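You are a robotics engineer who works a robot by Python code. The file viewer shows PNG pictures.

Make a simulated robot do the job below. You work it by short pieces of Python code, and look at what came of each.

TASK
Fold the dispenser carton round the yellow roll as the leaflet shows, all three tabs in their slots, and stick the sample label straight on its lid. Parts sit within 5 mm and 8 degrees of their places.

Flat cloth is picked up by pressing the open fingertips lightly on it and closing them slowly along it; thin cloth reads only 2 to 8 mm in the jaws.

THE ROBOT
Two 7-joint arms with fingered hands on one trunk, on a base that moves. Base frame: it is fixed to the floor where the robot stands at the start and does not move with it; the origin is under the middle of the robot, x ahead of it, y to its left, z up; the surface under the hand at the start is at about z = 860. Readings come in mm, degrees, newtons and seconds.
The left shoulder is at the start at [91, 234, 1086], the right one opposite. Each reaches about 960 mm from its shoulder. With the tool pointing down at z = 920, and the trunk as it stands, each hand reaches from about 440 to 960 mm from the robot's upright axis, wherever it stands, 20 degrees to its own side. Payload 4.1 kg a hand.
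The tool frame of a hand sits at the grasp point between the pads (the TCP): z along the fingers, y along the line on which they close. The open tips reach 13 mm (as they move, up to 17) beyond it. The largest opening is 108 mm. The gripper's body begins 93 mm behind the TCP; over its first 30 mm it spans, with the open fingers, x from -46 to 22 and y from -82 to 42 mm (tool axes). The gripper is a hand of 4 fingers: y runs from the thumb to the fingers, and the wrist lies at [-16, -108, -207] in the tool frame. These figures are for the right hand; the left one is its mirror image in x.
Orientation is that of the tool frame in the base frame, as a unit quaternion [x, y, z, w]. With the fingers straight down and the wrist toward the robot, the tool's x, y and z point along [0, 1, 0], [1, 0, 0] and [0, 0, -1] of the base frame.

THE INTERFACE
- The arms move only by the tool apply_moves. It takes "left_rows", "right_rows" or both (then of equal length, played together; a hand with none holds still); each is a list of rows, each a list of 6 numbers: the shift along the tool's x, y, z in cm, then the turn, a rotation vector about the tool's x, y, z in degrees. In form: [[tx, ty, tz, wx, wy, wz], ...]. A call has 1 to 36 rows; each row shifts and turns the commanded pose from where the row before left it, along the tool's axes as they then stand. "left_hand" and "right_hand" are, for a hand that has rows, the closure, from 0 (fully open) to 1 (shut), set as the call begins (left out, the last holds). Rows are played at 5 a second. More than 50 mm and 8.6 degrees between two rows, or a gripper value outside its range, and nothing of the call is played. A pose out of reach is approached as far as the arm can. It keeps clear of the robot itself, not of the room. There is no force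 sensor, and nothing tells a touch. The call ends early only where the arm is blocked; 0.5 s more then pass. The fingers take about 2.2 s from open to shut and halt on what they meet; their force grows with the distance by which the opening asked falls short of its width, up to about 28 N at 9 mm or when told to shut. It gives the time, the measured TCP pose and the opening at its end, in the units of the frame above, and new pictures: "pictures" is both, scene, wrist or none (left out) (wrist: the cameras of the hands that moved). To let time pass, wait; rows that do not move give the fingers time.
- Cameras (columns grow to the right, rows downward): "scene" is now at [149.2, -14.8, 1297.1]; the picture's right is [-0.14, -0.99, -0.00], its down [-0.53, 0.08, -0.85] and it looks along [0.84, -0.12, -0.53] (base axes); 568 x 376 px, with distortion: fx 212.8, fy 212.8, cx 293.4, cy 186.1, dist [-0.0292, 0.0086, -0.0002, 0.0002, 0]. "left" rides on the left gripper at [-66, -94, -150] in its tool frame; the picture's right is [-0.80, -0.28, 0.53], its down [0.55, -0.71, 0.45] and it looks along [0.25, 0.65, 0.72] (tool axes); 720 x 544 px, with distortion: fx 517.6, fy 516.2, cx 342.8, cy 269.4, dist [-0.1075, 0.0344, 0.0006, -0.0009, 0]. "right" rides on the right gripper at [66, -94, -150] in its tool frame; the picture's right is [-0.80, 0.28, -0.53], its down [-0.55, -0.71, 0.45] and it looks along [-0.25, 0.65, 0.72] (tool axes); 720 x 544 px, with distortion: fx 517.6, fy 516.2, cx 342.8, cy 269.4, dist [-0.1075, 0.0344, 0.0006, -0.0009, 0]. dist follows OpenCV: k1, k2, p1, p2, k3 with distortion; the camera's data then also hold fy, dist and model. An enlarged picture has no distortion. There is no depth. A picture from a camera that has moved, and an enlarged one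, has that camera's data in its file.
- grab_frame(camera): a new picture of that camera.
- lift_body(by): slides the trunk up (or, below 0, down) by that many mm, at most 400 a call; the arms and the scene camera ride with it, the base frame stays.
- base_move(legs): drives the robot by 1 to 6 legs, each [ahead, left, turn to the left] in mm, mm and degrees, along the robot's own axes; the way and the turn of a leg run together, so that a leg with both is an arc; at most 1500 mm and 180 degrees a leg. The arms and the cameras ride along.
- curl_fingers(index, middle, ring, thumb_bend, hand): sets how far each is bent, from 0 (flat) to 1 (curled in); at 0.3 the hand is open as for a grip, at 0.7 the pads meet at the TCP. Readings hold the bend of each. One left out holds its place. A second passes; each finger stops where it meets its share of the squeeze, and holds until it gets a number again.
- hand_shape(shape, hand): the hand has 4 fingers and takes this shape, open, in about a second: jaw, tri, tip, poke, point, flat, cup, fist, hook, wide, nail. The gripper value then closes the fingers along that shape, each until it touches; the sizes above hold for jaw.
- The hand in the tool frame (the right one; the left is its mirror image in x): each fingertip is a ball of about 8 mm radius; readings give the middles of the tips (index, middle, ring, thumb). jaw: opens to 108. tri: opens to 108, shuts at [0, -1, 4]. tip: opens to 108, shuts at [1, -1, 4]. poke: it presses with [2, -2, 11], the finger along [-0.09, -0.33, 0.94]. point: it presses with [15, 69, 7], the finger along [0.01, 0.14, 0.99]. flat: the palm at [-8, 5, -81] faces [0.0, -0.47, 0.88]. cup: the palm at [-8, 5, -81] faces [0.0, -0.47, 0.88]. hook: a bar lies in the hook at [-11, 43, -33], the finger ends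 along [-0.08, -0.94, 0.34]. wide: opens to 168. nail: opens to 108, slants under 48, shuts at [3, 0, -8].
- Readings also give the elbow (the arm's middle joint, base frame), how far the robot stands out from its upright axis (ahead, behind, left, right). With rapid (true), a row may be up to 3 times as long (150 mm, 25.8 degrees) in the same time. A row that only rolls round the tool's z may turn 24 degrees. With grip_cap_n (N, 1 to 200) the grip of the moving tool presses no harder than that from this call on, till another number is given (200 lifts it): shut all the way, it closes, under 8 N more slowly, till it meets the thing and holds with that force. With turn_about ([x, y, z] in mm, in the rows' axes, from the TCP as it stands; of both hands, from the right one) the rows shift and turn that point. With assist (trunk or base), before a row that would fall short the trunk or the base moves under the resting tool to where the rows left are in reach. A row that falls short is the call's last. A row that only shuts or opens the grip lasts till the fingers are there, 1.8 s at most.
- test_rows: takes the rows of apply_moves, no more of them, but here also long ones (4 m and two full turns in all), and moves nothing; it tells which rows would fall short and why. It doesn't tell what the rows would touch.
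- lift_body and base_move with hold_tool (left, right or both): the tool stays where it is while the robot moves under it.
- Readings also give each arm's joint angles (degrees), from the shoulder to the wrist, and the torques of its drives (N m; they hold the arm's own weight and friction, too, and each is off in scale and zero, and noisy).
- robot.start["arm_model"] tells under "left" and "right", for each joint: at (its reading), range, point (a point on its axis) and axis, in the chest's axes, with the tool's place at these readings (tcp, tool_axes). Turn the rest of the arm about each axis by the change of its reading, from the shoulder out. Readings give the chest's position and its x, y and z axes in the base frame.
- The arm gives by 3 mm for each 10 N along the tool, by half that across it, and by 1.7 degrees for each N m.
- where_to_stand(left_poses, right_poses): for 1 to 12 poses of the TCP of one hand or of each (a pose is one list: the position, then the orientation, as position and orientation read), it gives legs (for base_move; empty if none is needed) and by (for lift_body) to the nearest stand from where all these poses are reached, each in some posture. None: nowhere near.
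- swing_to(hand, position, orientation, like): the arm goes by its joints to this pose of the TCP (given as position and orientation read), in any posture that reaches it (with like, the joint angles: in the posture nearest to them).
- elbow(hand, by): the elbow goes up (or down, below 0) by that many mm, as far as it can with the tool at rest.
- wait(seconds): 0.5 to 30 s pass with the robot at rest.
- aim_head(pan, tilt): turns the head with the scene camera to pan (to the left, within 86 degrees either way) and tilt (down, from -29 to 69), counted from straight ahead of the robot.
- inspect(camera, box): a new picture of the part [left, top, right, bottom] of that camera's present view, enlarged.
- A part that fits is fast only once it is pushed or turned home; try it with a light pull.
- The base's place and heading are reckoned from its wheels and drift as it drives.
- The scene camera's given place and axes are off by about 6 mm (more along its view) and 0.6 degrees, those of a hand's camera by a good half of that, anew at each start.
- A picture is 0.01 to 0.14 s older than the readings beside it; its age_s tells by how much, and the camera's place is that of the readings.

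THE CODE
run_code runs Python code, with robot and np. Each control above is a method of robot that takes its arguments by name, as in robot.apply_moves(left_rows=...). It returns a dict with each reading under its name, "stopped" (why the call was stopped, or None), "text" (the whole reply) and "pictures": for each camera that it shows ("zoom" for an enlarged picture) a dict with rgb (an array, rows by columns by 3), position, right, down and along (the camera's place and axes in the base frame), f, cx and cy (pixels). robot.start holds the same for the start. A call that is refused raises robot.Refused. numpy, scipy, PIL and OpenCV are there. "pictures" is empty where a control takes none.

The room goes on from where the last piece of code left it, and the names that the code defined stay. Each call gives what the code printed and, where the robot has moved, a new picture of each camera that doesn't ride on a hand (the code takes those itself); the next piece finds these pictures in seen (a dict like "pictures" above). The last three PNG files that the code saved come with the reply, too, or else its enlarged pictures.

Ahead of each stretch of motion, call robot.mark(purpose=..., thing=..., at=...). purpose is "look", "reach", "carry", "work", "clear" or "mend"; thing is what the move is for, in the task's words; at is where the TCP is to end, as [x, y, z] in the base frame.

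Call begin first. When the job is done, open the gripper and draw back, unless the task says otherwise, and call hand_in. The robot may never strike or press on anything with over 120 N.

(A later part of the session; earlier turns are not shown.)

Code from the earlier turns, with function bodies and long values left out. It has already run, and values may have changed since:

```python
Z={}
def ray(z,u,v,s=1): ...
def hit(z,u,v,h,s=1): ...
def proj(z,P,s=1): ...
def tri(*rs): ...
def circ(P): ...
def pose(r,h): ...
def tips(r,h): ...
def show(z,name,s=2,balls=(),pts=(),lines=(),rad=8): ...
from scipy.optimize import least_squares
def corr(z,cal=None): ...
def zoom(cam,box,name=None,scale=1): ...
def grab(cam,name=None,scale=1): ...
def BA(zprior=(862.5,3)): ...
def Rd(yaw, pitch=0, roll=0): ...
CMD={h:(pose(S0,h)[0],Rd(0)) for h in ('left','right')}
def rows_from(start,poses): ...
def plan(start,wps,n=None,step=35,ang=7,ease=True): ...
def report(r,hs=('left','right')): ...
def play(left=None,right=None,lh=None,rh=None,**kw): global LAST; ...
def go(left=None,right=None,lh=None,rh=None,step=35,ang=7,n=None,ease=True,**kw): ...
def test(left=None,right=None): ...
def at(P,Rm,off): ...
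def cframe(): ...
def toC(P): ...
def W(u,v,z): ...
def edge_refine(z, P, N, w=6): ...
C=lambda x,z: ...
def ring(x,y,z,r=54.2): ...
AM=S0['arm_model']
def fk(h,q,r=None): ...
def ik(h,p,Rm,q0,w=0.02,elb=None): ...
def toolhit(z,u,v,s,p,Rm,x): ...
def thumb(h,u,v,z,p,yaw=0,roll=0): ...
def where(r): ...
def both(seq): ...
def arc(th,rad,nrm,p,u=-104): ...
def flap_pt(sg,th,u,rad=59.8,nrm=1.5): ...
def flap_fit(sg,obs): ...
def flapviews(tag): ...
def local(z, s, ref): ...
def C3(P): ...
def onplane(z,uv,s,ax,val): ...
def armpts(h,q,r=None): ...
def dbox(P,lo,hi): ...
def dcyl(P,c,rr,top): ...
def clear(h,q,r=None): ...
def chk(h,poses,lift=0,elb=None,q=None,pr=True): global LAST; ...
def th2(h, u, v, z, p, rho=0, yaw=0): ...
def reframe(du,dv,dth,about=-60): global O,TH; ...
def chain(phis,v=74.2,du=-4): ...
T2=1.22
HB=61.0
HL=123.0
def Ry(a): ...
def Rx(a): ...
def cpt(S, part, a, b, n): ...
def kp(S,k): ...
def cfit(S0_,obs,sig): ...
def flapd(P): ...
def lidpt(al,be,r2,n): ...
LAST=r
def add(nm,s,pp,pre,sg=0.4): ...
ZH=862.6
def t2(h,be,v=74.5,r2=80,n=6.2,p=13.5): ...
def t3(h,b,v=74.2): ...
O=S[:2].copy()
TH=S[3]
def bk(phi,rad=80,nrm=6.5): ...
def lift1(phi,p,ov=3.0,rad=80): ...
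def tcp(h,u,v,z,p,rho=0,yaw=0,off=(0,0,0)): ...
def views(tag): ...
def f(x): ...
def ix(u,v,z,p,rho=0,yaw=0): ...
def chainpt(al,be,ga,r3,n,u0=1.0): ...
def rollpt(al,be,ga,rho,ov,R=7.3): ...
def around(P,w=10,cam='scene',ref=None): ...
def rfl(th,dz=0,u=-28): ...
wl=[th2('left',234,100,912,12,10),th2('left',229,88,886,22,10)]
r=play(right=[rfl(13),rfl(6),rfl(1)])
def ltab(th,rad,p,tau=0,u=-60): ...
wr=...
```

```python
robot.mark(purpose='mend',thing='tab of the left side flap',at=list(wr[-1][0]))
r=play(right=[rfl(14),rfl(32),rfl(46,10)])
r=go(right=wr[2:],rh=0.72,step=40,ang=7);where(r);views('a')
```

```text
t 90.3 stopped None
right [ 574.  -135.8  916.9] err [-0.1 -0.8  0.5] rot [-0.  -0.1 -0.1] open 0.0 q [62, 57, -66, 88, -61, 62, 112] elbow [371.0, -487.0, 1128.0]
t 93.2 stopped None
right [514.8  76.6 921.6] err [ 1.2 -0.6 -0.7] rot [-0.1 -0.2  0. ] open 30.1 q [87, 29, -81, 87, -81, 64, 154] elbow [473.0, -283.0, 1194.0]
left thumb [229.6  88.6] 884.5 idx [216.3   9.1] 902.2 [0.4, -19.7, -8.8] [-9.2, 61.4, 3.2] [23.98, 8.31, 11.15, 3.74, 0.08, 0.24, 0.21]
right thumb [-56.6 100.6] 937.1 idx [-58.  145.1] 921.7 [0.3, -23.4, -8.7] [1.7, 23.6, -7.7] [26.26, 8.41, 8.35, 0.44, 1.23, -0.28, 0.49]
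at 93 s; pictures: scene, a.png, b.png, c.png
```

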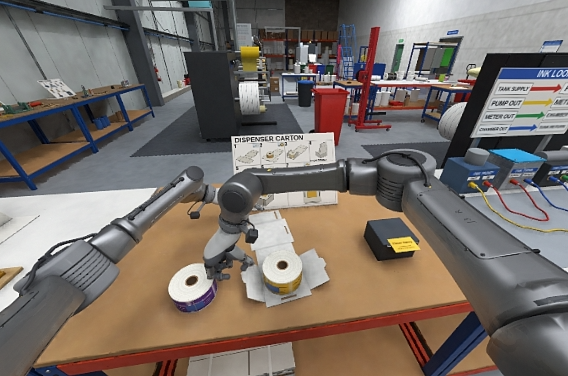

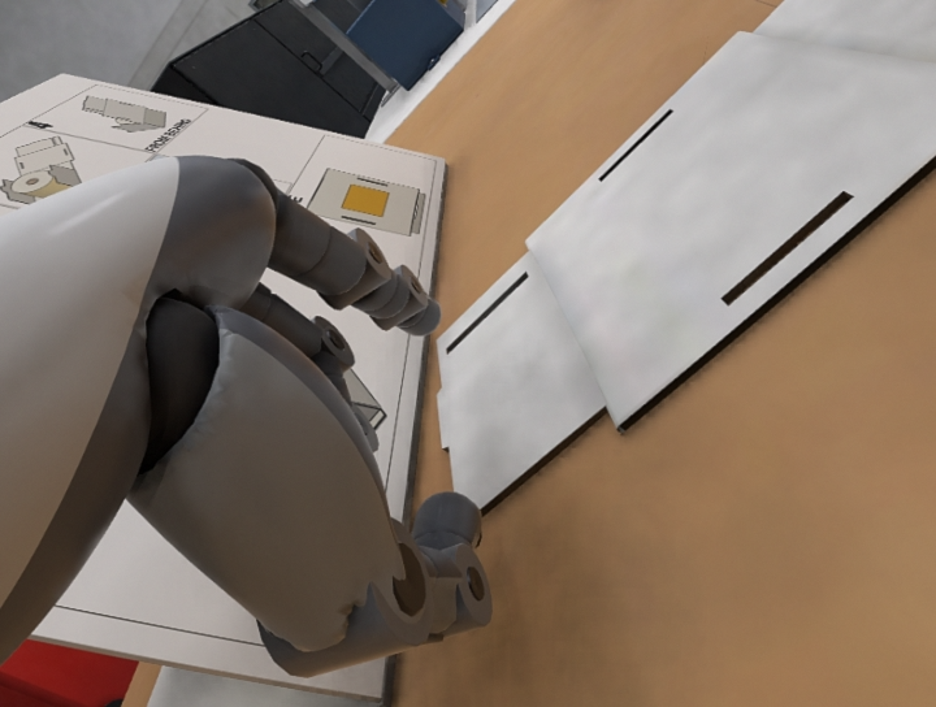

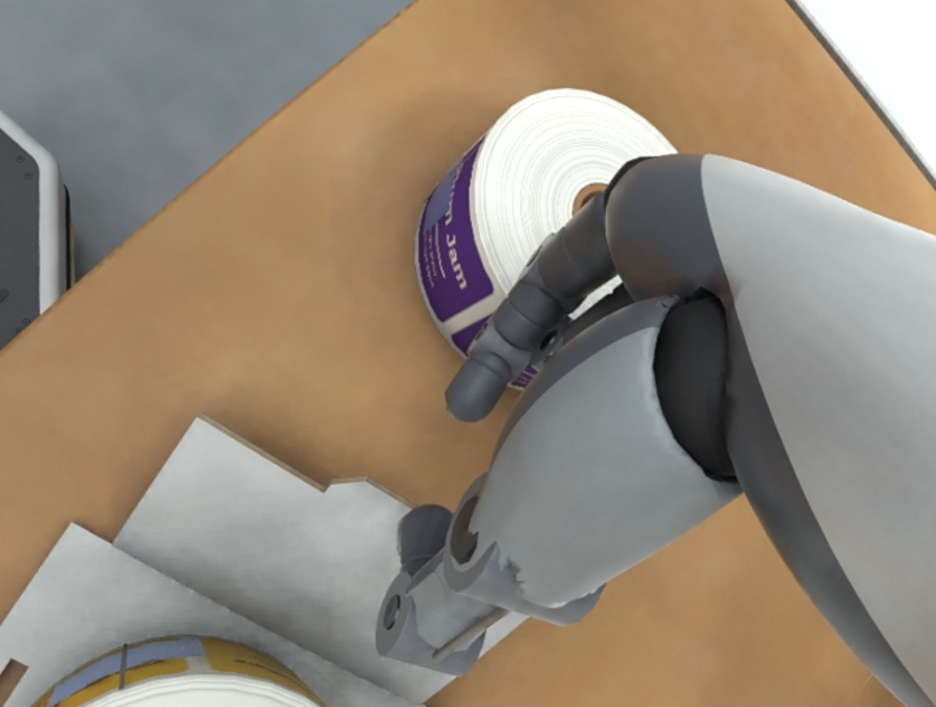

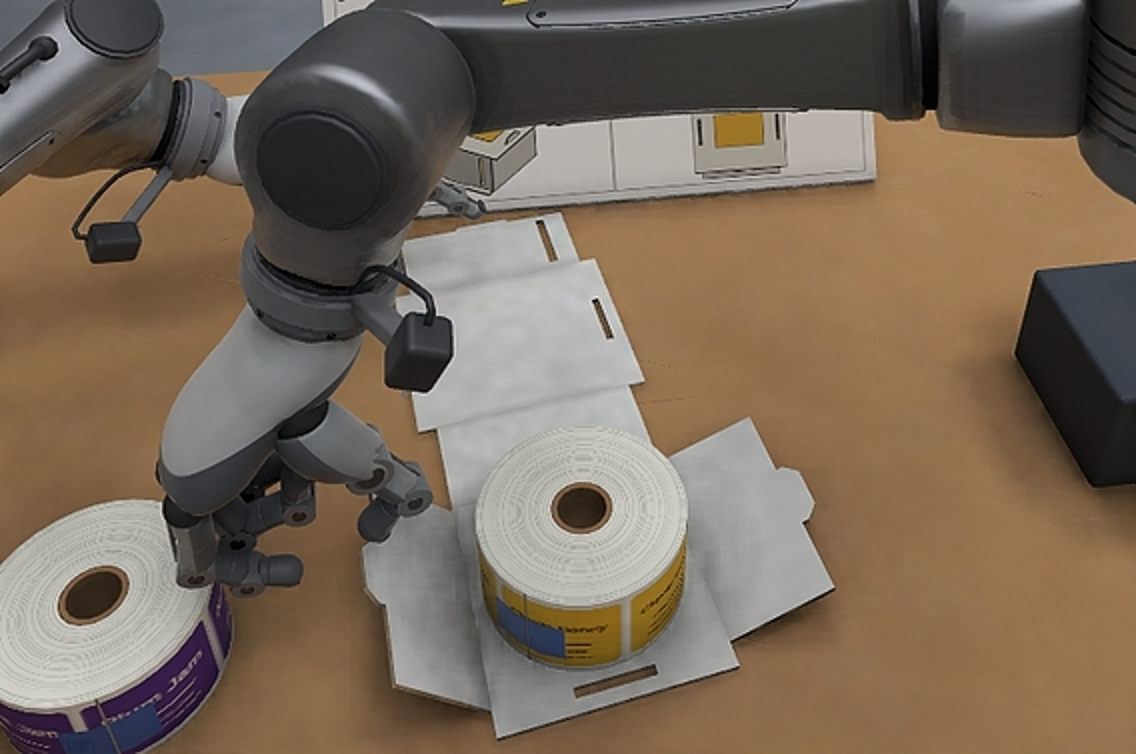

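```python
zs=corr(Z['sa'])
def onu(z,px,u,s):
    o,d=ray(z,*px,s);e=W(1,0,0)-W(0,0,0);P=o+d*((W(u,0,0)-o)@e)/(d@e);return np.round([*toC(P),P[2]],1)
print('PIP',onu(zs,(196,578),-68,2),'DIP',onu(zs,(245,589),-68,2),'purple',toC(hit(zs,92,596,915,2)))
S=cfit([*O,ZH,TH,0,0,46,20,0,0,0],[(Z['sa'],2,dict(baseFL=(497,737),baseFR=(739,667),RsF=(834,589),RsB=(750,418),lidNR=(643,382),lidFR=(596,259),lidNL=(416,430),frFR=(561,213),s2=(654,663),s1=(571,688))),
 (Z['Ra'],1.3,dict(baseFL=(73,523),LsF=(196,418),Lt6=(326,492),Lt4=(367,483)))],[5,5,.3,3,.1,.1,10,10,.1,.1,.1])
print(toC(S[:3]),S[3]-TH,toC(hit(zs,581,507,916.8,2)))
```

```text
PIP [-68.  181.5 945.8] DIP [-68.  163.1 929.8] purple [-39.7 234.6]
x 588.0±0.6, y -32.8±0.6, z 862.7±0.3, yaw 8.1±0.1, tilt -0.0±0.1, roll 0.1±0.1, L 45.5±0.6, R 18.8±0.6, back -0.0±0.1, lid -0.0±0.1, front -0.0±0.1 cams [-0.5 -0.4  0.1  0.5  0.5  0.2]
   off scene lidNR [ 1.4 -0.2]
   off scene lidNL [1.4 1.2]
[0.3 1.3] -0.22306377634913055 [-59.7   1.1]
at 93 s; pictures: none, as the robot has not moved
```

```python
O=np.array([588.0,-33.0]);TH=8.15
robot.mark(purpose='mend',thing='tab of the left side flap',at=list(ltab(46,62,-18)[0]))
r=go(right=[ltab(46,62,-18)],n=3)
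r=play(right=[CMD['right']],rh=1.0);where(r)
robot.mark(purpose='mend',thing='carton, left side raised to get under the lid',at=list(ltab(66,62,-18,10)[0]))
r=play(right=[ltab(*a) for a in [(51,62,-18,0),(57,62,-18,1),(62,62,-18,4),(65,62,-18,7.5),(66,62,-18,10)]]);where(r);views('a')
```

```text
t 94.2 stopped None
right [516.3  58.8 897.8] err [-0.6 -0.4 -1.8] rot [-0.1 -0.1 -0.2] open 30.1 q [84, 31, -82, 88, -82, 62, 152] elbow [469.0, -301.0, 1181.0]
t 95.7 stopped None
right [516.6  58.7 899.4] err [-0.3 -0.5 -0.2] rot [ 0.1 -0.1  0.1] open 1.6 q [84, 31, -82, 88, -82, 62, 152] elbow [470.0, -302.0, 1181.0]
left thumb [229.   87.9] 884.5 idx [216.    8.3] 902.0 [0.4, -19.7, -8.8] [-9.2, 61.4, 3.2] [23.76, 8.53, 10.56, 4.68, 0.15, 0.39, 0.44]
right thumb [-59.7  94.3] 910.6 idx [-61.9 110.3] 904.2 [2.0, -9.8, -8.6] [4.2, 7.4, -7.5] [26.37, 7.06, 8.51, 1.24, 1.17, -0.56, 0.47]
t 97.3 stopped None
right [520.5  40.3 932.3] err [ 0.8  0.6 -0.5] rot [-0.2 -0.1  0. ] open 0.0 q [86, 34, -81, 90, -80, 65, 151] elbow [467.0, -322.0, 1201.0]
left thumb [229.2  88.4] 884.4 idx [216.2   8.8] 902.1 [0.4, -19.7, -8.8] [-9.2, 61.4, 3.2] [23.68, 7.88, 10.53, 4.12, 0.05, 0.42, 0.31]
right thumb [-58.3  77.2] 943.1 idx [-59.8  90.1] 940.1 [1.9, -8.0, -8.8] [3.4, 5.2, -9.9] [27.5, 7.93, 9.45, -0.65, 1.32, -0.07, 0.46]
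at 97 s; pictures: scene, a.png, b.png, c.png
```

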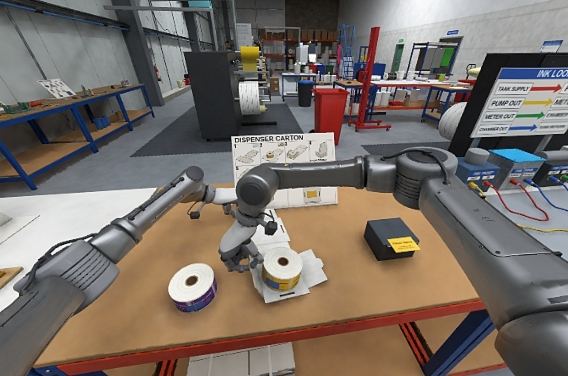

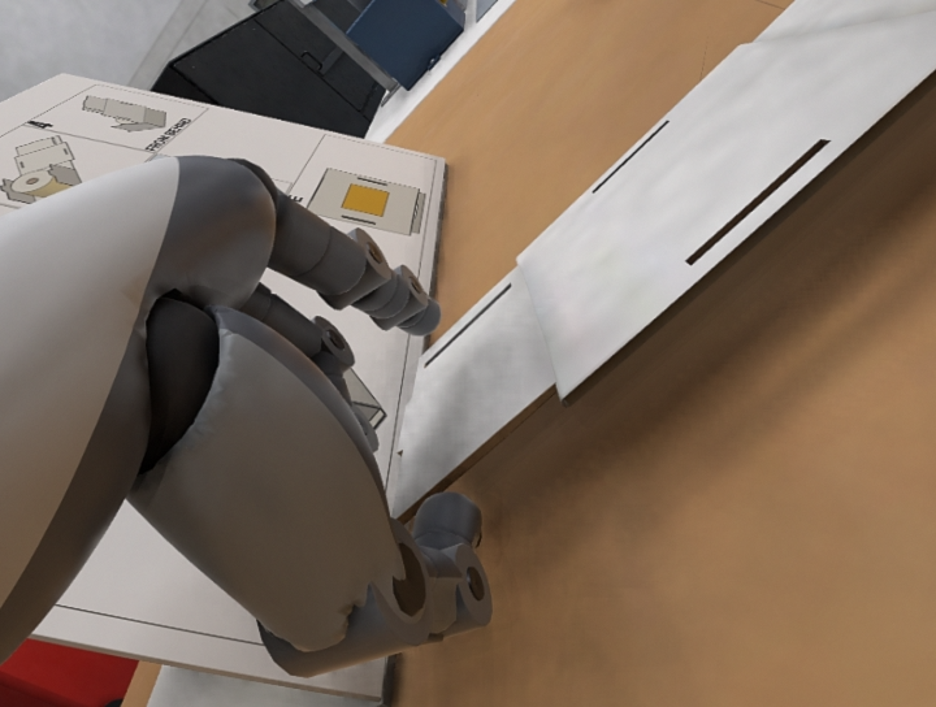

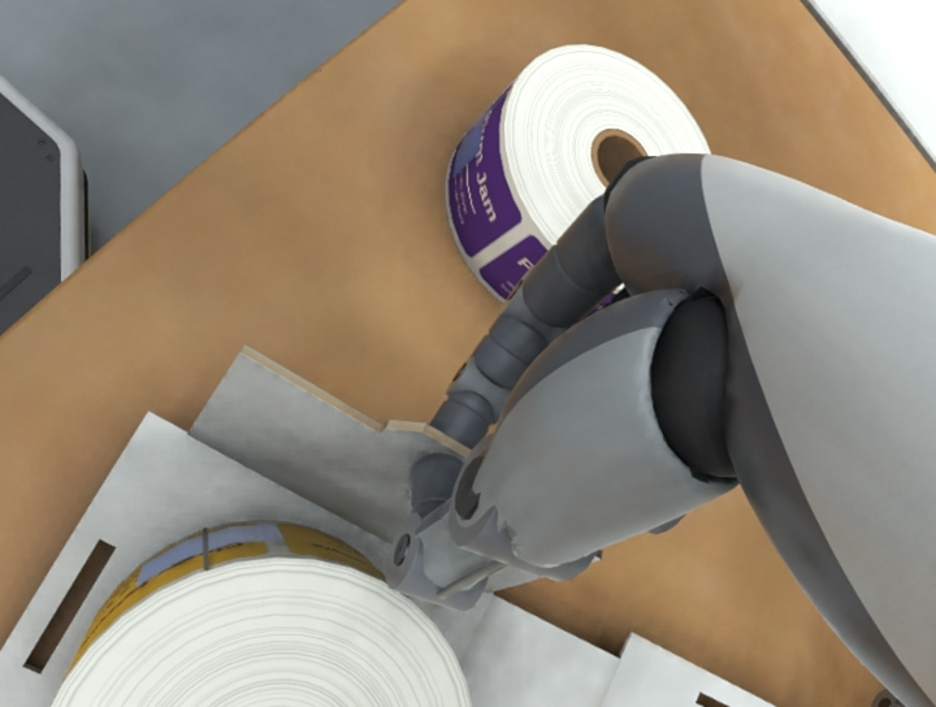

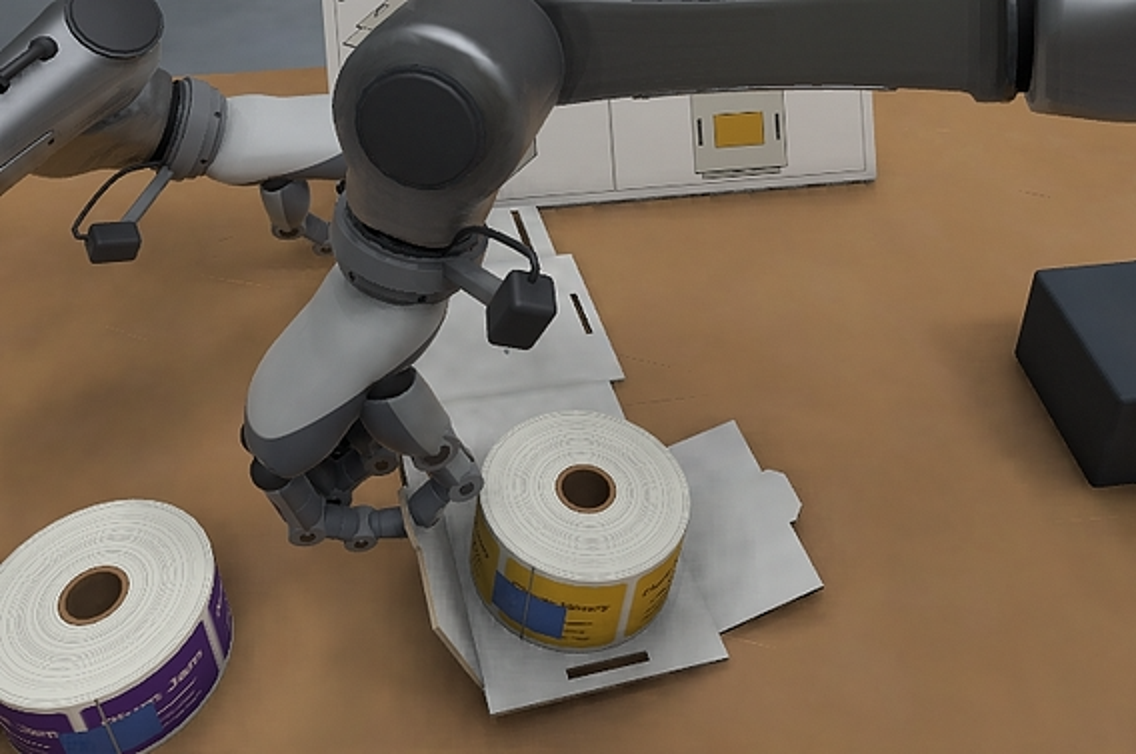

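```python
S=cfit([*O,ZH+10,TH,0,10,55,20,0,0,0],[(Z['sa'],2,dict(baseFL=(490,712),baseFR=(729,658),RsF=(823,587),RsB=(735,421),lidNR=(625,378),lidFR=(571,254),s2=(647,651),s1=(566,670),core=(586,488))),
 (Z['Ra'],1.3,dict(baseFL=(149,411),LsF=(241,352),Lt6=(381,432),s1=(116,546),s4=(100,539),lidNL=(631,633))),
 (Z['La'],1.3,dict(lidFL=(561,398),lidFR=(516,261),lidNR=(739,45),sl4=(829,142),sl1=(695,265)))],[8,8,5,3,2,5,10,10,3,3,3])
for k,P in [('frFL_o',kp(S,'frFL_o')),('lidFL_o',kp(S,'lidFL_o')),('fr45',cpt(S,'front',45,61,-T2)),('fr45mid',cpt(S,'front',35,-20,T2))]: print(k,toC(P),P)
```

```text
x 590.4±0.5, y -24.7±0.5, z 872.2±0.8, yaw 10.7±0.1, tilt -0.0±0.2, roll 9.7±0.2, L 62.6±0.4, R 19.1±0.6, back 2.1±0.9, lid -0.6±0.8, front 0.0±3.0 cams [-0.9 -0.1  0.4  0.2  0.6  0.2  0.7 -0.4 -0.6]
   off scene RsB [-1.  0.]
   off left sl1 [-1.2  0.4]
frFL_o [244.2  77.8] [818.8  78.6 888.4]
lidFL_o [184.5  86.2] [758.4  78.5 888.7]
fr45 [229.6  77.4] [804.3  76.1 888. ]
fr45mid [223.1  -3.2] [809.3  -4.5 876.4]
at 97 s; pictures: none, as the robot has not moved
```

```python
tg=th2('left',228,62,875,22,10)
robot.mark(purpose='reach',thing='underside of the front flap of the carton',at=list(tg[0]))
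r=play(left=[th2('left',228,88,876,22,10),th2('left',228,76,874.5,22,10),tg]);where(r)
O0,TH0=O.copy(),TH;O=np.array([590.2,-23.8]);TH=10.7
print(CMD['right'][0],ltab(72,62,-18,9.7)[0],ltab(72,60,-18,9.7)[0])
hold=tcp('right',-84,-27,920,14,35,off=(0,0,-8))
chk('right',[ltab(72,62,-18,0),tcp('right',-62,80,955,-15,0,off=(0,0,-8)),tcp('right',-80,0,950,5,22,off=(0,0,-8)),hold])
views('a')
```

```text
t 99.2 stopped None
left [806.8  38.5 874.8] err [ 0.4 -1.   0.7] rot [-0.2  0.2  0.1] open 67.2 q [64, 27, -43, 55, 106, -56, -70] elbow [443.0, 323.0, 1062.0]
left thumb [227.   61.3] 875.6 idx [214.  -18.3] 893.1 [0.4, -19.7, -8.8] [-9.2, 61.4, 3.2] [24.24, 7.94, 10.14, 4.51, 0.26, 0.12, 0.31]
right thumb [-58.2  76.7] 943.4 idx [-59.   89.4] 938.9 [1.9, -8.0, -8.8] [2.7, 5.5, -8.4] [27.07, 8.1, 8.99, -0.08, 1.33, -0.01, 0.54]
[519.7  39.7 932.8] [519.8  39.9 934.5] [519.9  39.3 932.6]
right [519.  42. 914.] [ 84.  33. -81.  88. -80.  64. 147.] 0.0 elb 1187 [(81, 'hand', 'purple'), (83, 'hand', 'flap')]
right [515.  41. 947.] [ 85.  36. -78.  90. -77.  65. 147.] 0.0 elb 1198 [(117, 'hand', 'flap'), (117, 'hand', 'purple')]
right [514. -38. 943.] [ 66.  58. -69. 112. -84.  40. 130.] 0.0 elb 1150 [(109, 'hand', 'roll'), (126, 'hand', 'flap')]
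right [516. -63. 914.] [ 48.  62. -61. 113. -78.  29. 102.] 0.0 elb 1082 [(75, 'forearm', 'label'), (77, 'forearm', 'disp')]
at 99 s; pictures: scene, a.png, b.png, c.png
```

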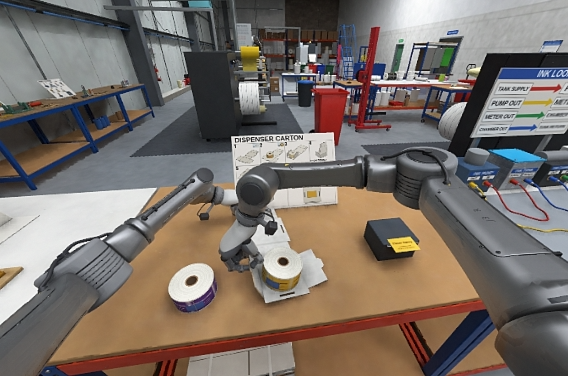

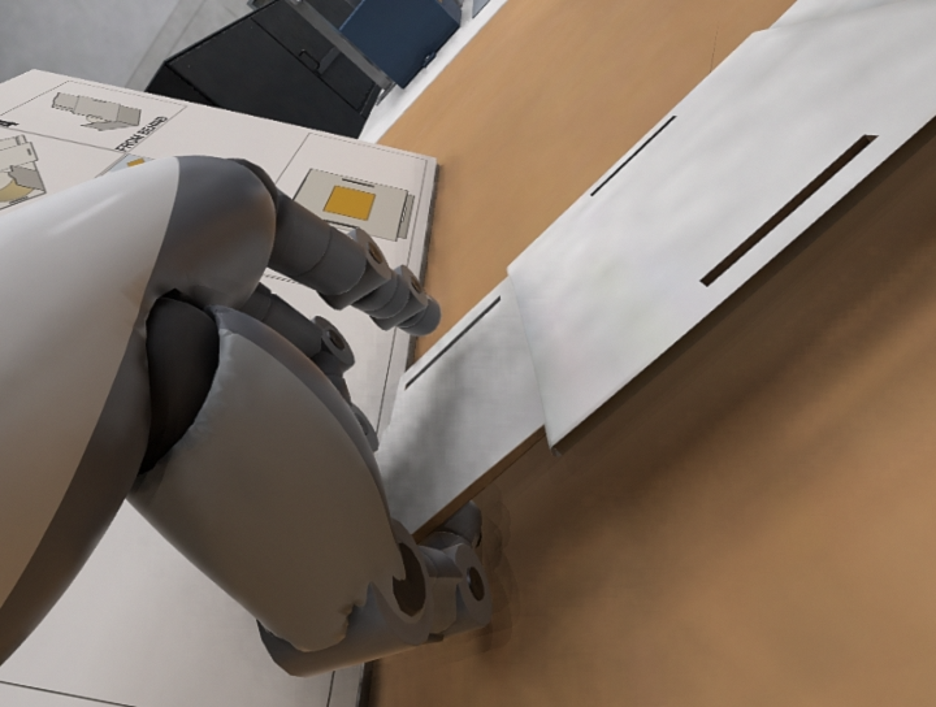

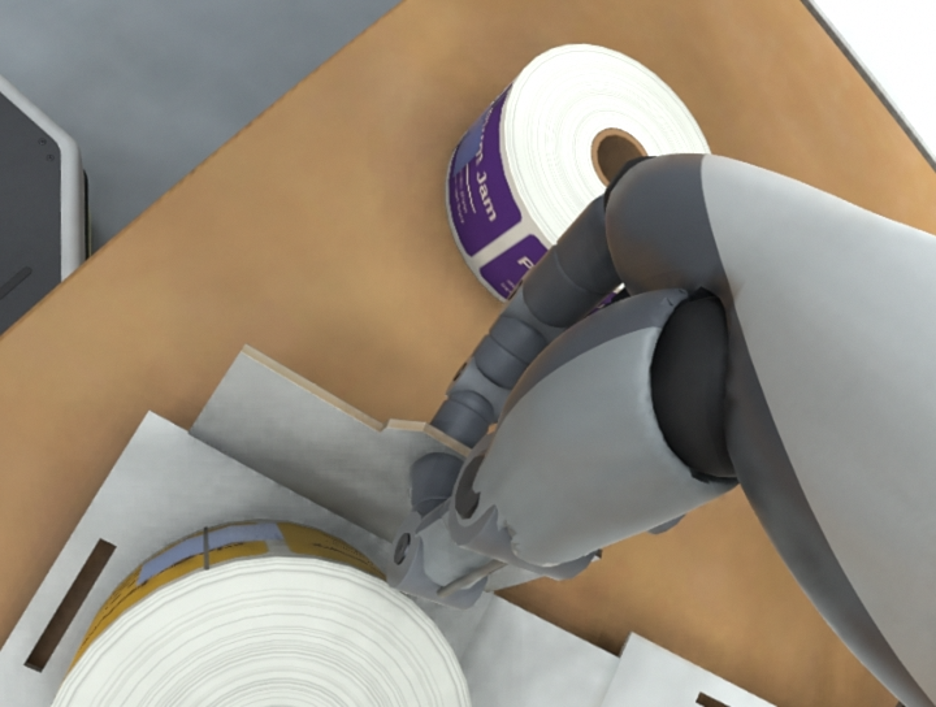

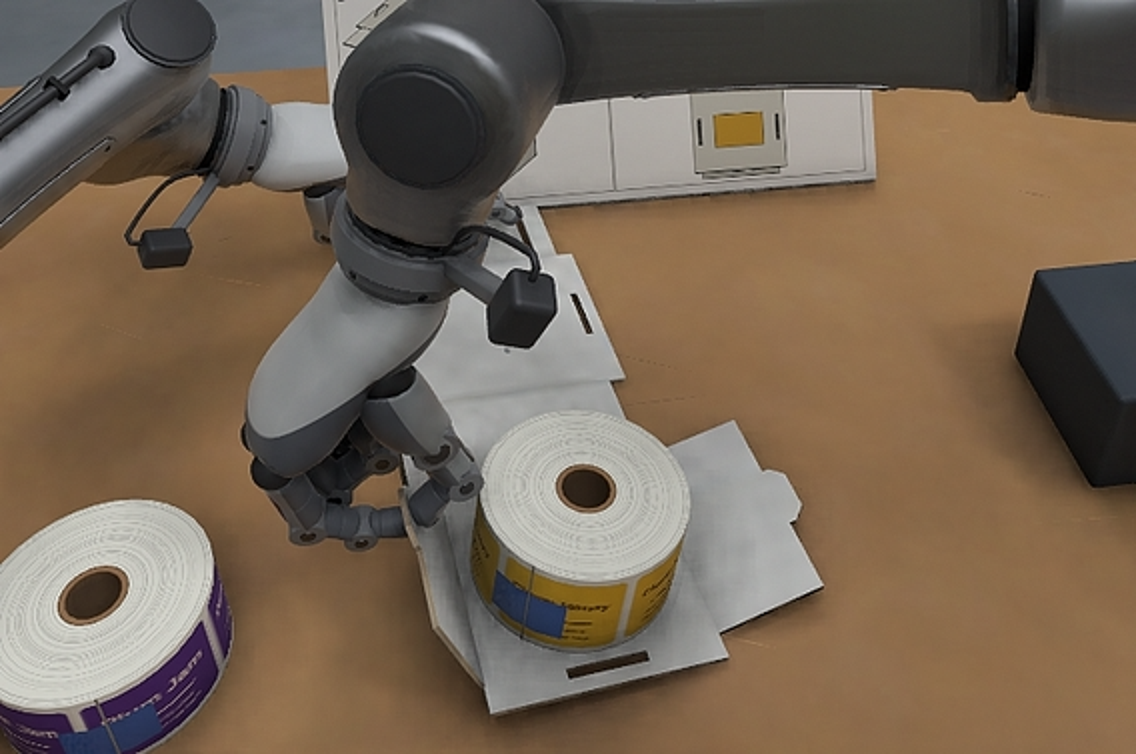

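```python
Rk=CMD['right'][1]
def keepR(ps): return (ps[0]+ps[1]@[3,0,-8]-Rk@[3,0,-8],Rk)
rs=[keepR(ltab(th,60.2,-18,ta)) for th,ta in [(72,7.5),(70,4.5),(66,1.8),(60,0),(53,0),(47,0)]]
ls=plan(CMD['left'],[th2('left',227,46,883,30,10)],6)
robot.mark(purpose='mend',thing='carton, set down flat with its lid resting on the left thumb',at=list(rs[-1][0]))
r=play(left=ls,right=rs)
robot.mark(purpose='clear',thing='tab of the left side flap',at=list(keepR(ltab(50,88,-18))[0]))
r=play(right=[rs[-1],rs[-1],keepR(ltab(47,70,-18)),keepR(ltab(50,88,-18))],rh=0.83);where(r);views('a')
```

```text
t 100.9 stopped None
left [807.2  43.  884.7] err [ 0.6  0.6 -0.3] rot [-0.   0.3 -0. ] open 67.3 q [61, 29, -40, 56, 112, -54, -75] elbow [434.0, 338.0, 1049.0]
right [514.4  64.4 901.9] err [-0.9  1.4  2.9] rot [ 0.2 -0.2  0.2] open 1.9 q [85, 30, -82, 88, -82, 63, 153] elbow [470.0, -296.0, 1183.0]
t 102.9 stopped None
right [512.8  77.  923.1] err [ 0.4 -1.3  0.7] rot [ 0.1 -0.1  0. ] open 18.7 q [87, 29, -81, 87, -81, 64, 154] elbow [474.0, -285.0, 1196.0]
left thumb [225.4  47. ] 881.9 idx [211.7 -29.6] 910.7 [-0.8, -20.3, -8.5] [-9.2, 61.4, 3.2] [24.06, 8.2, 10.87, 4.2, 0.4, 0.28, 0.11]
right thumb [-59.7  98.9] 937.4 idx [-57.9 133.4] 924.3 [1.7, -18.3, -9.1] [1.4, 18.6, -7.3] [26.27, 7.39, 8.52, 0.02, 1.2, -0.09, 0.46]
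at 103 s; pictures: scene, a.png, b.png, c.png
```

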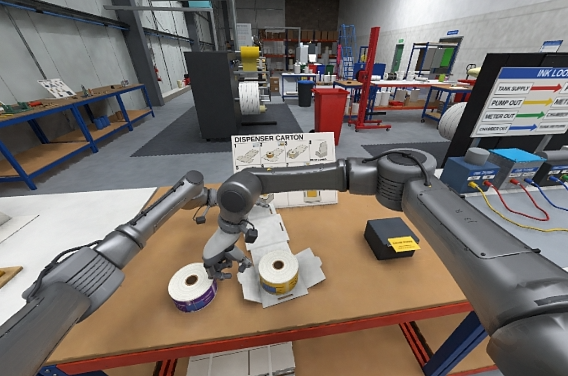

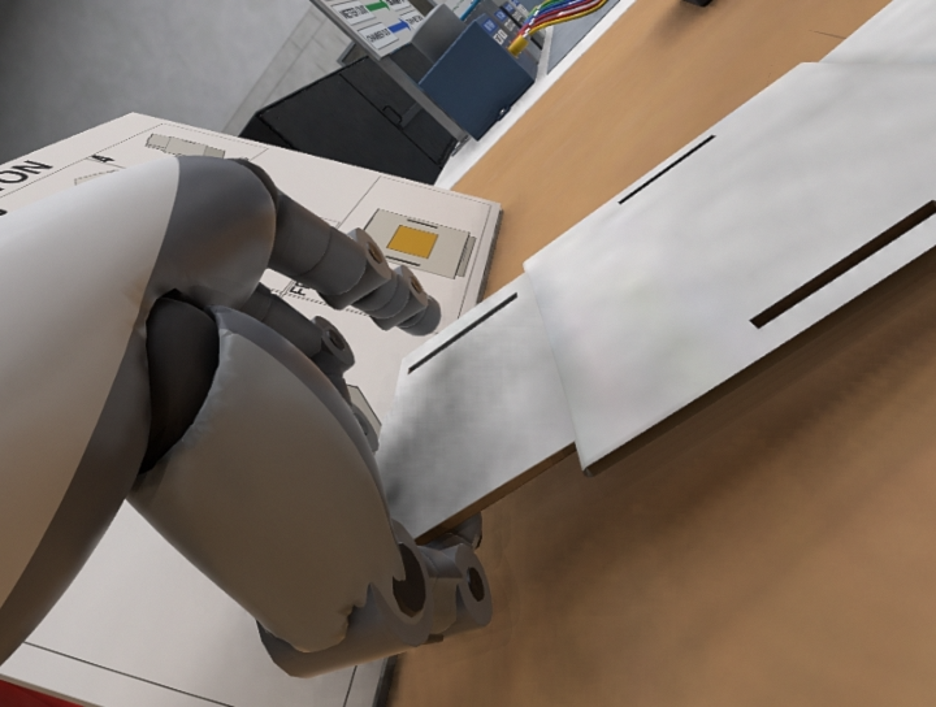

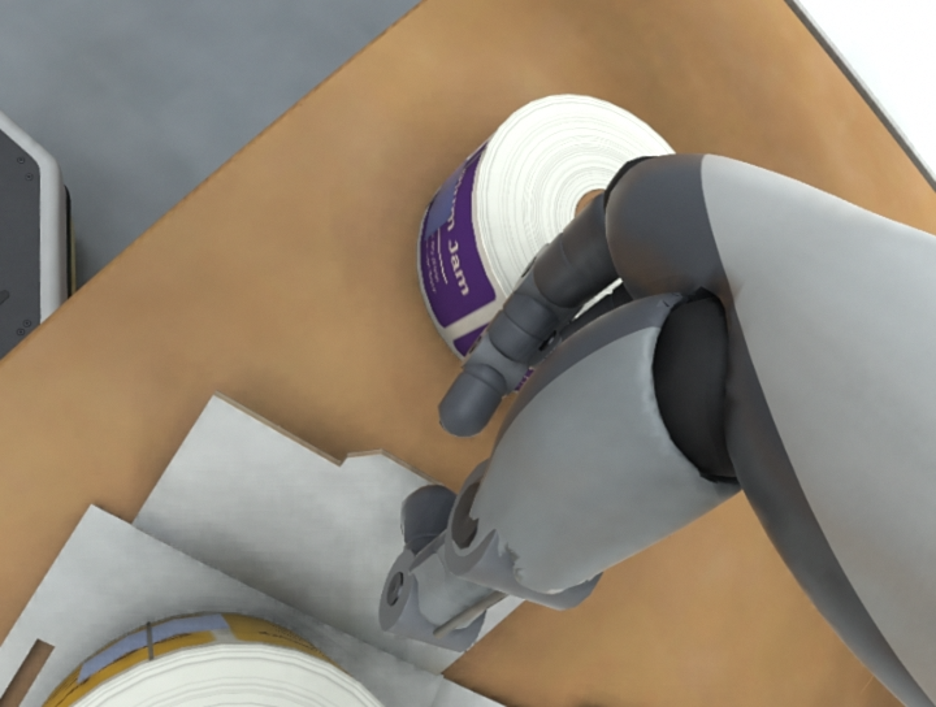

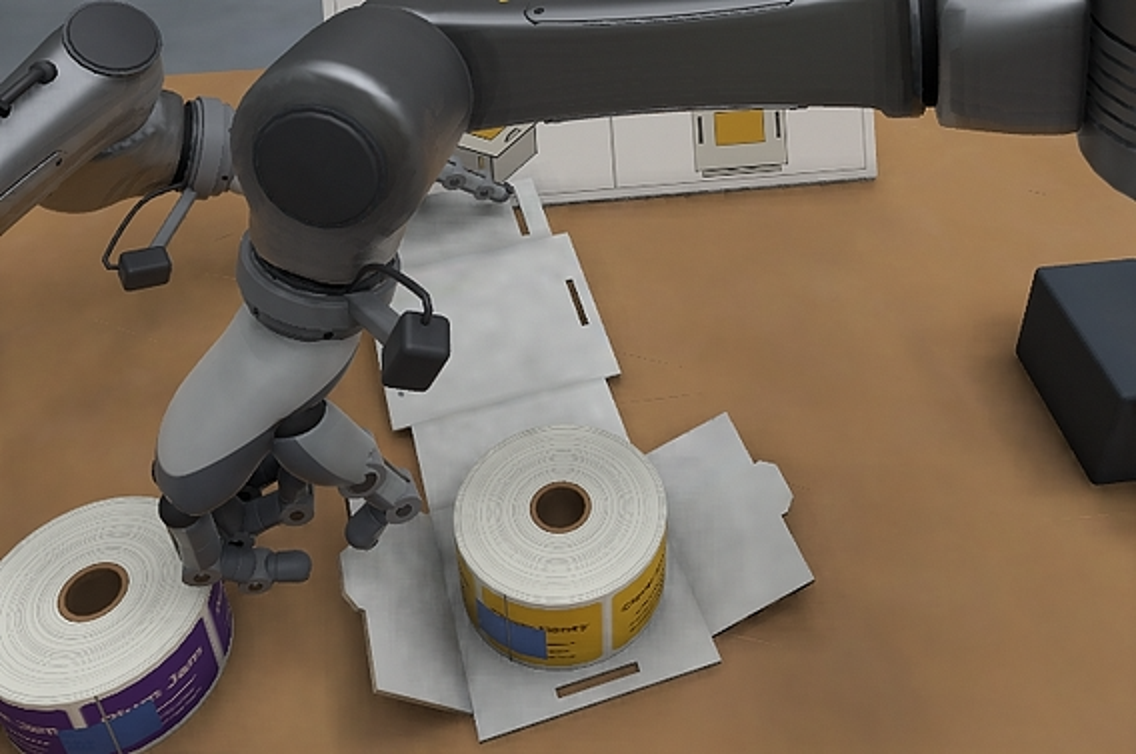

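```python
S=cfit([*O,ZH,TH,0,0,46,19,5,3,1],[(Z['sa'],2,dict(baseFL=(479,740),baseFR=(721,661),RsF=(815,581),RsB=(724,412),lidNR=(621,373),lidFR=(568,234),lidNL=(392,429),frFR=(532,178),s2=(637,661),s1=(555,689),core=(560,507))),
 (Z['Ra'],1.3,dict(baseFL=(91,505),LsF=(212,396),Lt6=(340,466),s1=(55,646),s4=(38,639))),
 (Z['La'],1.3,dict(lidFL=(582,468),lidFR=(524,262),lidNR=(802,63),sl1=(759,328)))],[8,8,.3,3,.1,.1,10,10,5,5,3])
O=S[:2].copy();TH=S[3];print(O,TH,'core',toC(hit(corr(Z['sa']),560,507,916.8,2)));where(LAST)
def Mc(th,tp,ty=28,c=.477):
    e=th-tp
    if e>ty+c*tp: tp=(th-ty)/(1+c)
    elif e<-ty+c*tp: tp=(th+ty)/(1+c)
    return th-tp,tp
def geo(A,s,R):
    a,b,c=np.radians(np.cumsum(A));h1=HB*np.array([np.cos(a),np.sin(a)]);h2=h1+HL*np.array([np.cos(b),np.sin(b)])
    o,t,d=(h1,b,s) if s<HL else (h2,c,s-HL)
    e=np.array([np.cos(t),np.sin(t)]);n=np.array([-e[1],e[0]]);C=o+d*e-1.2*n
    return C-R*n,C,e,n,[np.zeros(2),h1,h2],np.degrees(t),h2+62*np.array([np.cos(c),np.sin(c)])
def sim(path,A,s,tp=(0,0,0),mu=1.,R=8.5,pr=4):
    A=np.array(A,float);tp=list(tp);F=np.array([.05,0]);t0=geo(A,s,R)[5];out=[]
    for i,B in enumerate(path):
        def f(x,mode):
            Bc,C,e,n,H,t,_=geo(x[:3],x[3],R);Fv=x[4]*n-x[5]*e
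            m=[(np.cross(C-H[j],Fv) if (j<2 or x[3]>=HL) else 0)-Mc(x[j],tp[j])[0] for j in range(3)]
            last=(x[3]-s+R*np.radians(t-t0)) if mode==0 else (x[5]-mode*mu*x[4])*50
            return np.r_[Bc-[B[0],B[1]-ZH],m,last]
        x=least_squares(f,np.r_[A,s,F],args=(0,)).x;md=0
        if abs(x[5])>mu*x[4]: md=np.sign(x[5]);x=least_squares(f,np.r_[A,s,F],args=(md,)).x
        A,s,F=x[:3],x[3],x[4:];tp=[Mc(A[j],tp[j])[1] for j in range(3)];_,C,e,n,H,t0,tip=geo(A,s,R);Fv=F[0]*n-F[1]*e
        if i%pr==pr-1: print(np.round(B),'ang',np.round(A),'s',round(s),'md',md,'F(N,k=.3)',Fv*5.2,'tipM',round((Mc(A[0],tp[0])[0]+Fv[1]*132)*.0052,2),'tip',np.round(tip+[0,ZH]))
    return A,s,tp
def cp(al,be,ga,s,R=8.5): B=geo([al,be,ga],s,R)[0];return np.array([B[0],B[1]+ZH])
def dens(K,n=4): K=np.array(K);return [K[i]+(K[i+1]-K[i])*(j+1)/n for i in range(len(K)-1) for j in range(n)]
K=[(4.5,3.3,1,165),(10,8,2,169),(20,16,4,171),(30,23,6,171),(42,28,8,171),(52,34,9,171),(58,44,10,171),(62,56,11,168),(60,66,8,140),(56,74,0,105),(56,78,0,75),(58,80,0,55),(70,76,0,58),(88,70,0,60)]
print([cp(*k).round().tolist() for k in K]);sim([cp(*k) for k in dens(K)],K[0][:3],K[0][3])
```

```text
x 588.2±0.5, y -20.1±0.6, z 862.6±0.3, yaw 10.2±0.0, tilt 0.0±0.1, roll 0.1±0.1, L 45.5±0.6, R 19.8±0.6, back 6.0±0.5, lid 2.7±0.6, front 0.6±0.9 cams [-0.7 -0.2 -0.3  0.1  2.1 -0.1  0.5 -1.2  0.4]
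   off scene RsB [1.  0.2]
   off scene lidFR [-0.2 -0.9]
   off left lidNR [ 0.5 -1.1]
[588.2 -20.1] 10.173658402512519 core [-60.6   0. ]
left thumb [226.2  45. ] 881.9 idx [213.3 -31.7] 910.7 [-0.8, -20.3, -8.5] [-9.2, 61.4, 3.2] [24.06, 8.2, 10.87, 4.2, 0.4, 0.28, 0.11]
right thumb [-59.3  94.4] 937.4 idx [-57.8 128.9] 924.3 [1.7, -18.3, -9.1] [1.4, 18.6, -7.3] [26.27, 7.39, 8.52, 0.02, 1.2, -0.09, 0.46]
[[226.0, 881.0], [224.0, 918.0], [200.0, 979.0], [160.0, 1027.0], [107.0, 1064.0], [52.0, 1082.0], [-2.0, 1083.0], [-50.0, 1066.0], [-47.0, 1034.0], [-26.0, 1000.0], [-11.0, 974.0], [-2.0, 958.0], [-22.0, 960.0], [-50.0, 955.0]]
[224. 918.] ang [10.  7.  2.] s 169 md -1.0 F(N,k=.3) [0.1 0.3] tipM 0.09 tip [235. 932.]
[200. 979.] ang [21. 15.  4.] s 171 md -1.0 F(N,k=.3) [0.1 0.6] tipM 0.19 tip [205. 996.]
[ 160. 1027.] ang [32. 20.  5.] s 170 md -1.0 F(N,k=.3) [-0.2  0.8] tipM 0.26 tip [ 160. 1045.]
[ 107. 1064.] ang [46. 23.  6.] s 169 md -1.0 F(N,k=.3) [-0.5  0.8] tipM 0.28 tip [ 101. 1082.]
[  52. 1082.] ang [59. 26.  7.] s 168 md -1.0 F(N,k=.3) [-0.8  0.7] tipM 0.29 tip [  42. 1099.]
[  -2. 1083.] ang [67. 33.  7.] s 165 md 0 F(N,k=.3) [-1.   0.1] tipM 0.22 tip [ -18. 1099.]
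[ -50. 1066.] ang [69. 49.  9.] s 162 md 0 F(N,k=.3) [-0.9 -0.7] tipM 0.12 tip [ -71. 1079.]
[ -47. 1034.] ang [53. 73.  7.] s 147 md 1.0 F(N,k=.3) [-0.  -2.4] tipM -0.19 tip [ -80. 1055.]
[ -26. 1000.] ang [52. 78. -0.] s 109 md 1.0 F(N,k=.3) [-0.2 -3. ] tipM -0.27 tip [ -83. 1052.]
[-11. 974.] ang [41. 94. -0.] s 91 md 1.0 F(N,k=.3) [-0. -4.] tipM -0.46 tip [ -84. 1034.]
[ -2. 958.] ang [ 32. 105.  -0.] s 83 md 1.0 F(N,k=.3) [ 0.2 -4.8] tipM -0.61 tip [ -83. 1021.]
[-22. 960.] ang [48. 99. -0.] s 81 md 0 F(N,k=.3) [-0.1 -3.5] tipM -0.36 tip [-114. 1009.]
[-50. 955.] ang [69. 91. -0.] s 79 md 0 F(N,k=.3) [-1.1 -2.3] tipM -0.09 tip [-153.  981.]
at 103 s; pictures: none, as the robot has not moved
```

```python
def hold(z): return tcp('right',-88,-22,z,8,30,off=(0,0,-8))
wr=[tcp('right',-64,85,957,-13,3,off=(0,0,-8)),tcp('right',-82,5,950,3,22,off=(0,0,-8)),hold(932),hold(921)]
chk('right',wr)
robot.mark(purpose='reach',thing='yellow roll, to hold the base down',at=list(wr[-1][0]))
r=go(right=wr,rh=1.0,step=32,ang=7);where(r)
KT=[(10,8,2,169,31,10),(20,16,4,171,34,10),(30,23,6,171,36,10),(42,28,8,171,36,6),(50,36,9,171,36,0),(50,43,10,171,36,-3)]
def tpose(k,v=47): B=cp(*k[:4],R=9);return th2('left',B[0],v,B[1],k[4],k[5])
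chk('left',[tpose(k) for k in KT]);views('a')
```

```text
right [511.  50. 949.] [ 85.  37. -78.  94. -80.  62. 150.] 0.0 elb 1199 [(120, 'hand', 'flap'), (121, 'hand', 'purple')]
right [509. -29. 943.] [ 70.  58. -72. 113. -89.  40. 138.] 0.0 elb 1163 [(109, 'hand', 'roll'), (130, 'hand', 'flap')]
right [509. -56. 925.] [ 61.  63. -70. 116. -89.  30. 125.] 0.0 elb 1138 [(90, 'hand', 'roll'), (99, 'hand', 'flap')]
right [509. -56. 914.] [ 60.  63. -70. 116. -89.  29. 124.] 0.0 elb 1132 [(80, 'hand', 'roll'), (89, 'hand', 'flap')]
t 105.0 stopped None
right [509.4 -57.1 919.4] err [ 0.5 -1.3  5.3] rot [-0.2 -0.4  0.2] open 0.0 q [60, 63, -69, 117, -90, 30, 125] elbow [344.0, -518.0, 1135.0]
left thumb [225.4  43.9] 883.7 idx [212.4 -32.8] 912.5 [-0.8, -20.3, -8.5] [-9.2, 61.4, 3.2] [23.6, 8.37, 10.15, 4.86, 0.37, 0.2, 0.31]
right thumb [-91.5 -28.6] 925.4 idx [-92.  -20.1] 924.9 [3.3, -4.8, -9.7] [4.0, 3.6, -8.3] [12.09, 8.29, 1.28, 1.64, 0.47, 1.87, 0.73]
left [802.  45. 920.] [ 62.  30. -39.  58. 114. -56. -72.] 0.0 elb 1060 [(59, 'hand', 'leaflet'), (101, 'cam', 'table')]
left [778.  41. 982.] [ 62.  36. -39.  71. 114. -53. -63.] 0.0 elb 1072 [(100, 'hand', 'leaflet'), (139, 'cam', 'purple')]
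left [ 739.   34. 1031.] [ 61.  42. -40.  85. 113. -47. -53.] 0.0 elb 1083 [(156, 'hand', 'leaflet'), (158, 'cam', 'purple')]
left [ 687.   24. 1068.] [ 61.  48. -42.  98. 111. -43. -39.] 0.0 elb 1103 [(179, 'elbow', 'table'), (189, 'cam', 'purple')]
left [ 635.   15. 1085.] [ 61.  52. -44. 108. 110. -39. -26.] 0.0 elb 1117 [(193, 'elbow', 'table'), (212, 'cam', 'purple')]
left [ 614.   11. 1086.] [ 61.  54. -44. 112. 109. -37. -22.] 0.0 elb 1120 [(196, 'elbow', 'table'), (216, 'cam', 'purple')]
at 105 s; pictures: scene, a.png, b.png, c.png
```

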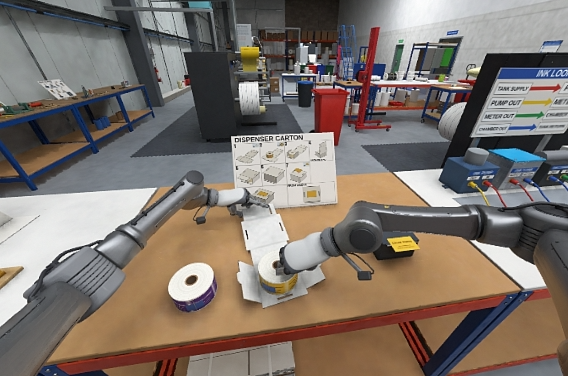

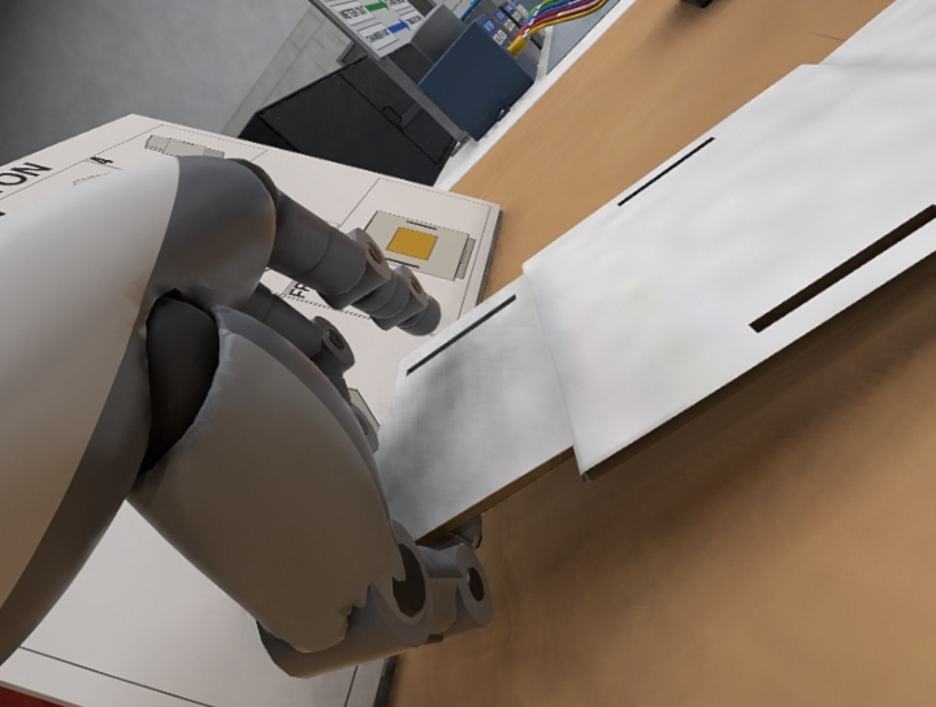

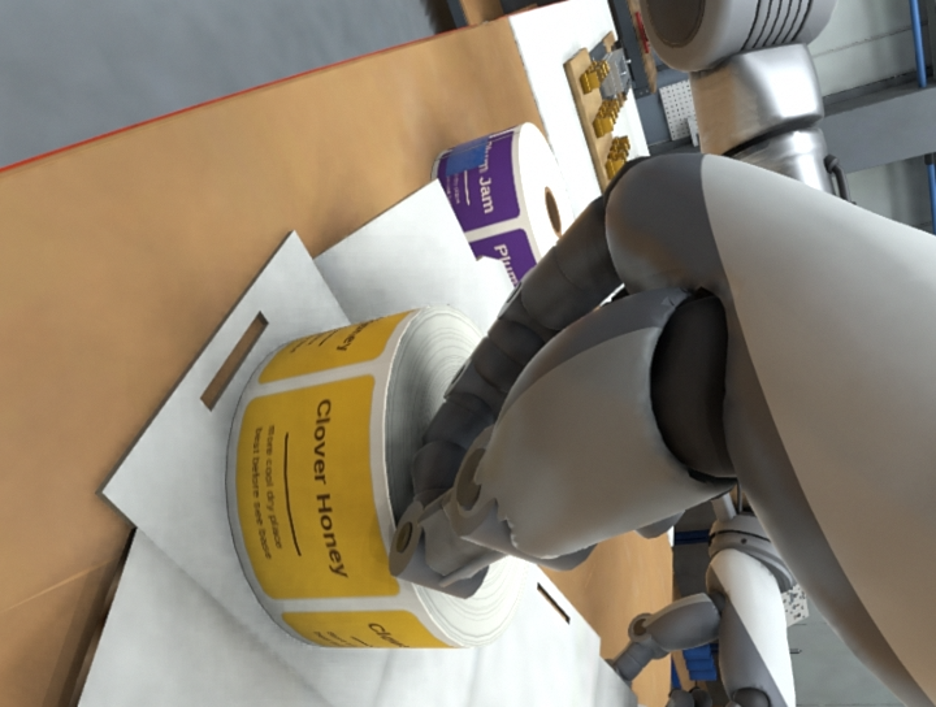

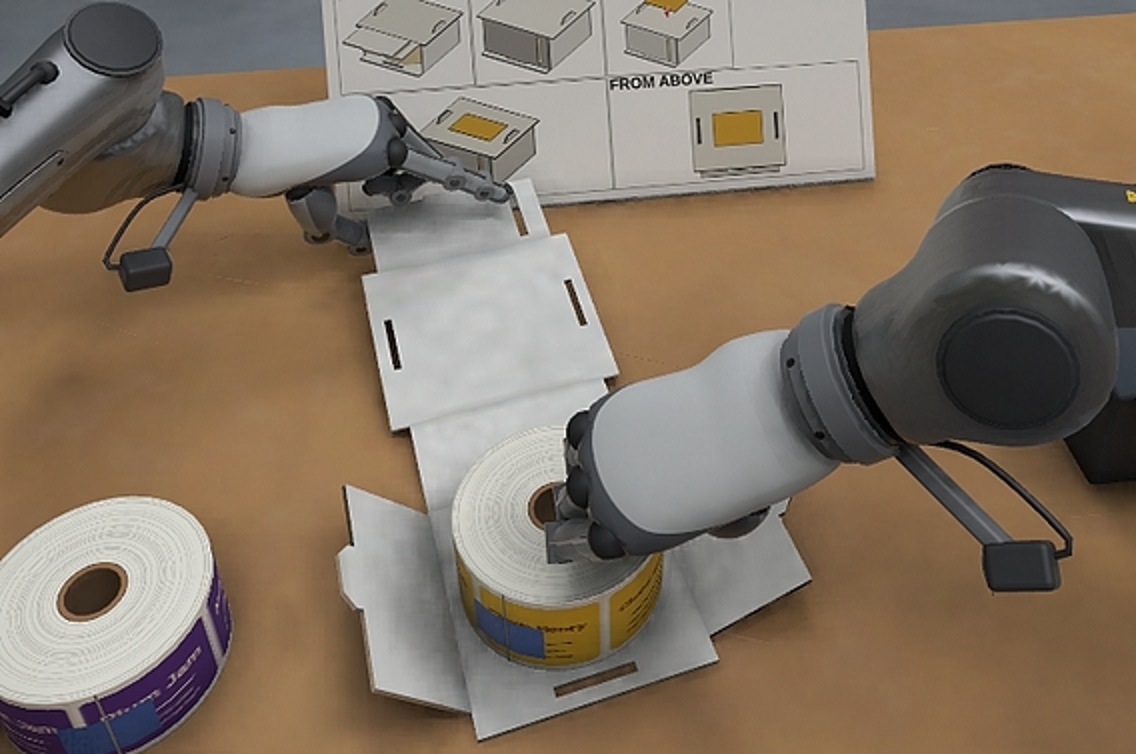

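```python
wl=[tpose(k,48) for k in KT]
robot.mark(purpose='work',thing='back flap with lid of the carton',at=list(wl[-1][0]))
r=go(left=wl,step=24,ang=6);where(r)
Z['La']=grab('left','a.png',1.3);Z['Ra']=grab('right','b.png',1.3);Z['sa']=zoom('scene',[170,110,380,310],'c.png',2)
```

```text
t 109.4 stopped None
left [ 614.6   12.7 1084.2] err [ 1.3  0.6 -1.3] rot [-0.2 -0.1  0.1] open 67.1 q [61, 54, -44, 112, 110, -37, -22] elbow [378.0, 479.0, 1120.0]
left thumb [32.2 48.7] 1080.3 idx [ 24.2 -23.8] 1118.4 [0.6, -19.3, -9.4] [-9.2, 61.4, 3.2] [17.66, 7.95, 14.39, 0.5, -0.55, 0.84, 0.23]
right thumb [-91.4 -28.9] 925.4 idx [-91.9 -20.3] 924.9 [3.3, -4.8, -9.7] [4.0, 3.6, -8.3] [14.28, 9.09, 2.57, 0.81, 0.18, 1.42, 0.58]
at 109 s; pictures: scene, a.png, b.png, c.png
```

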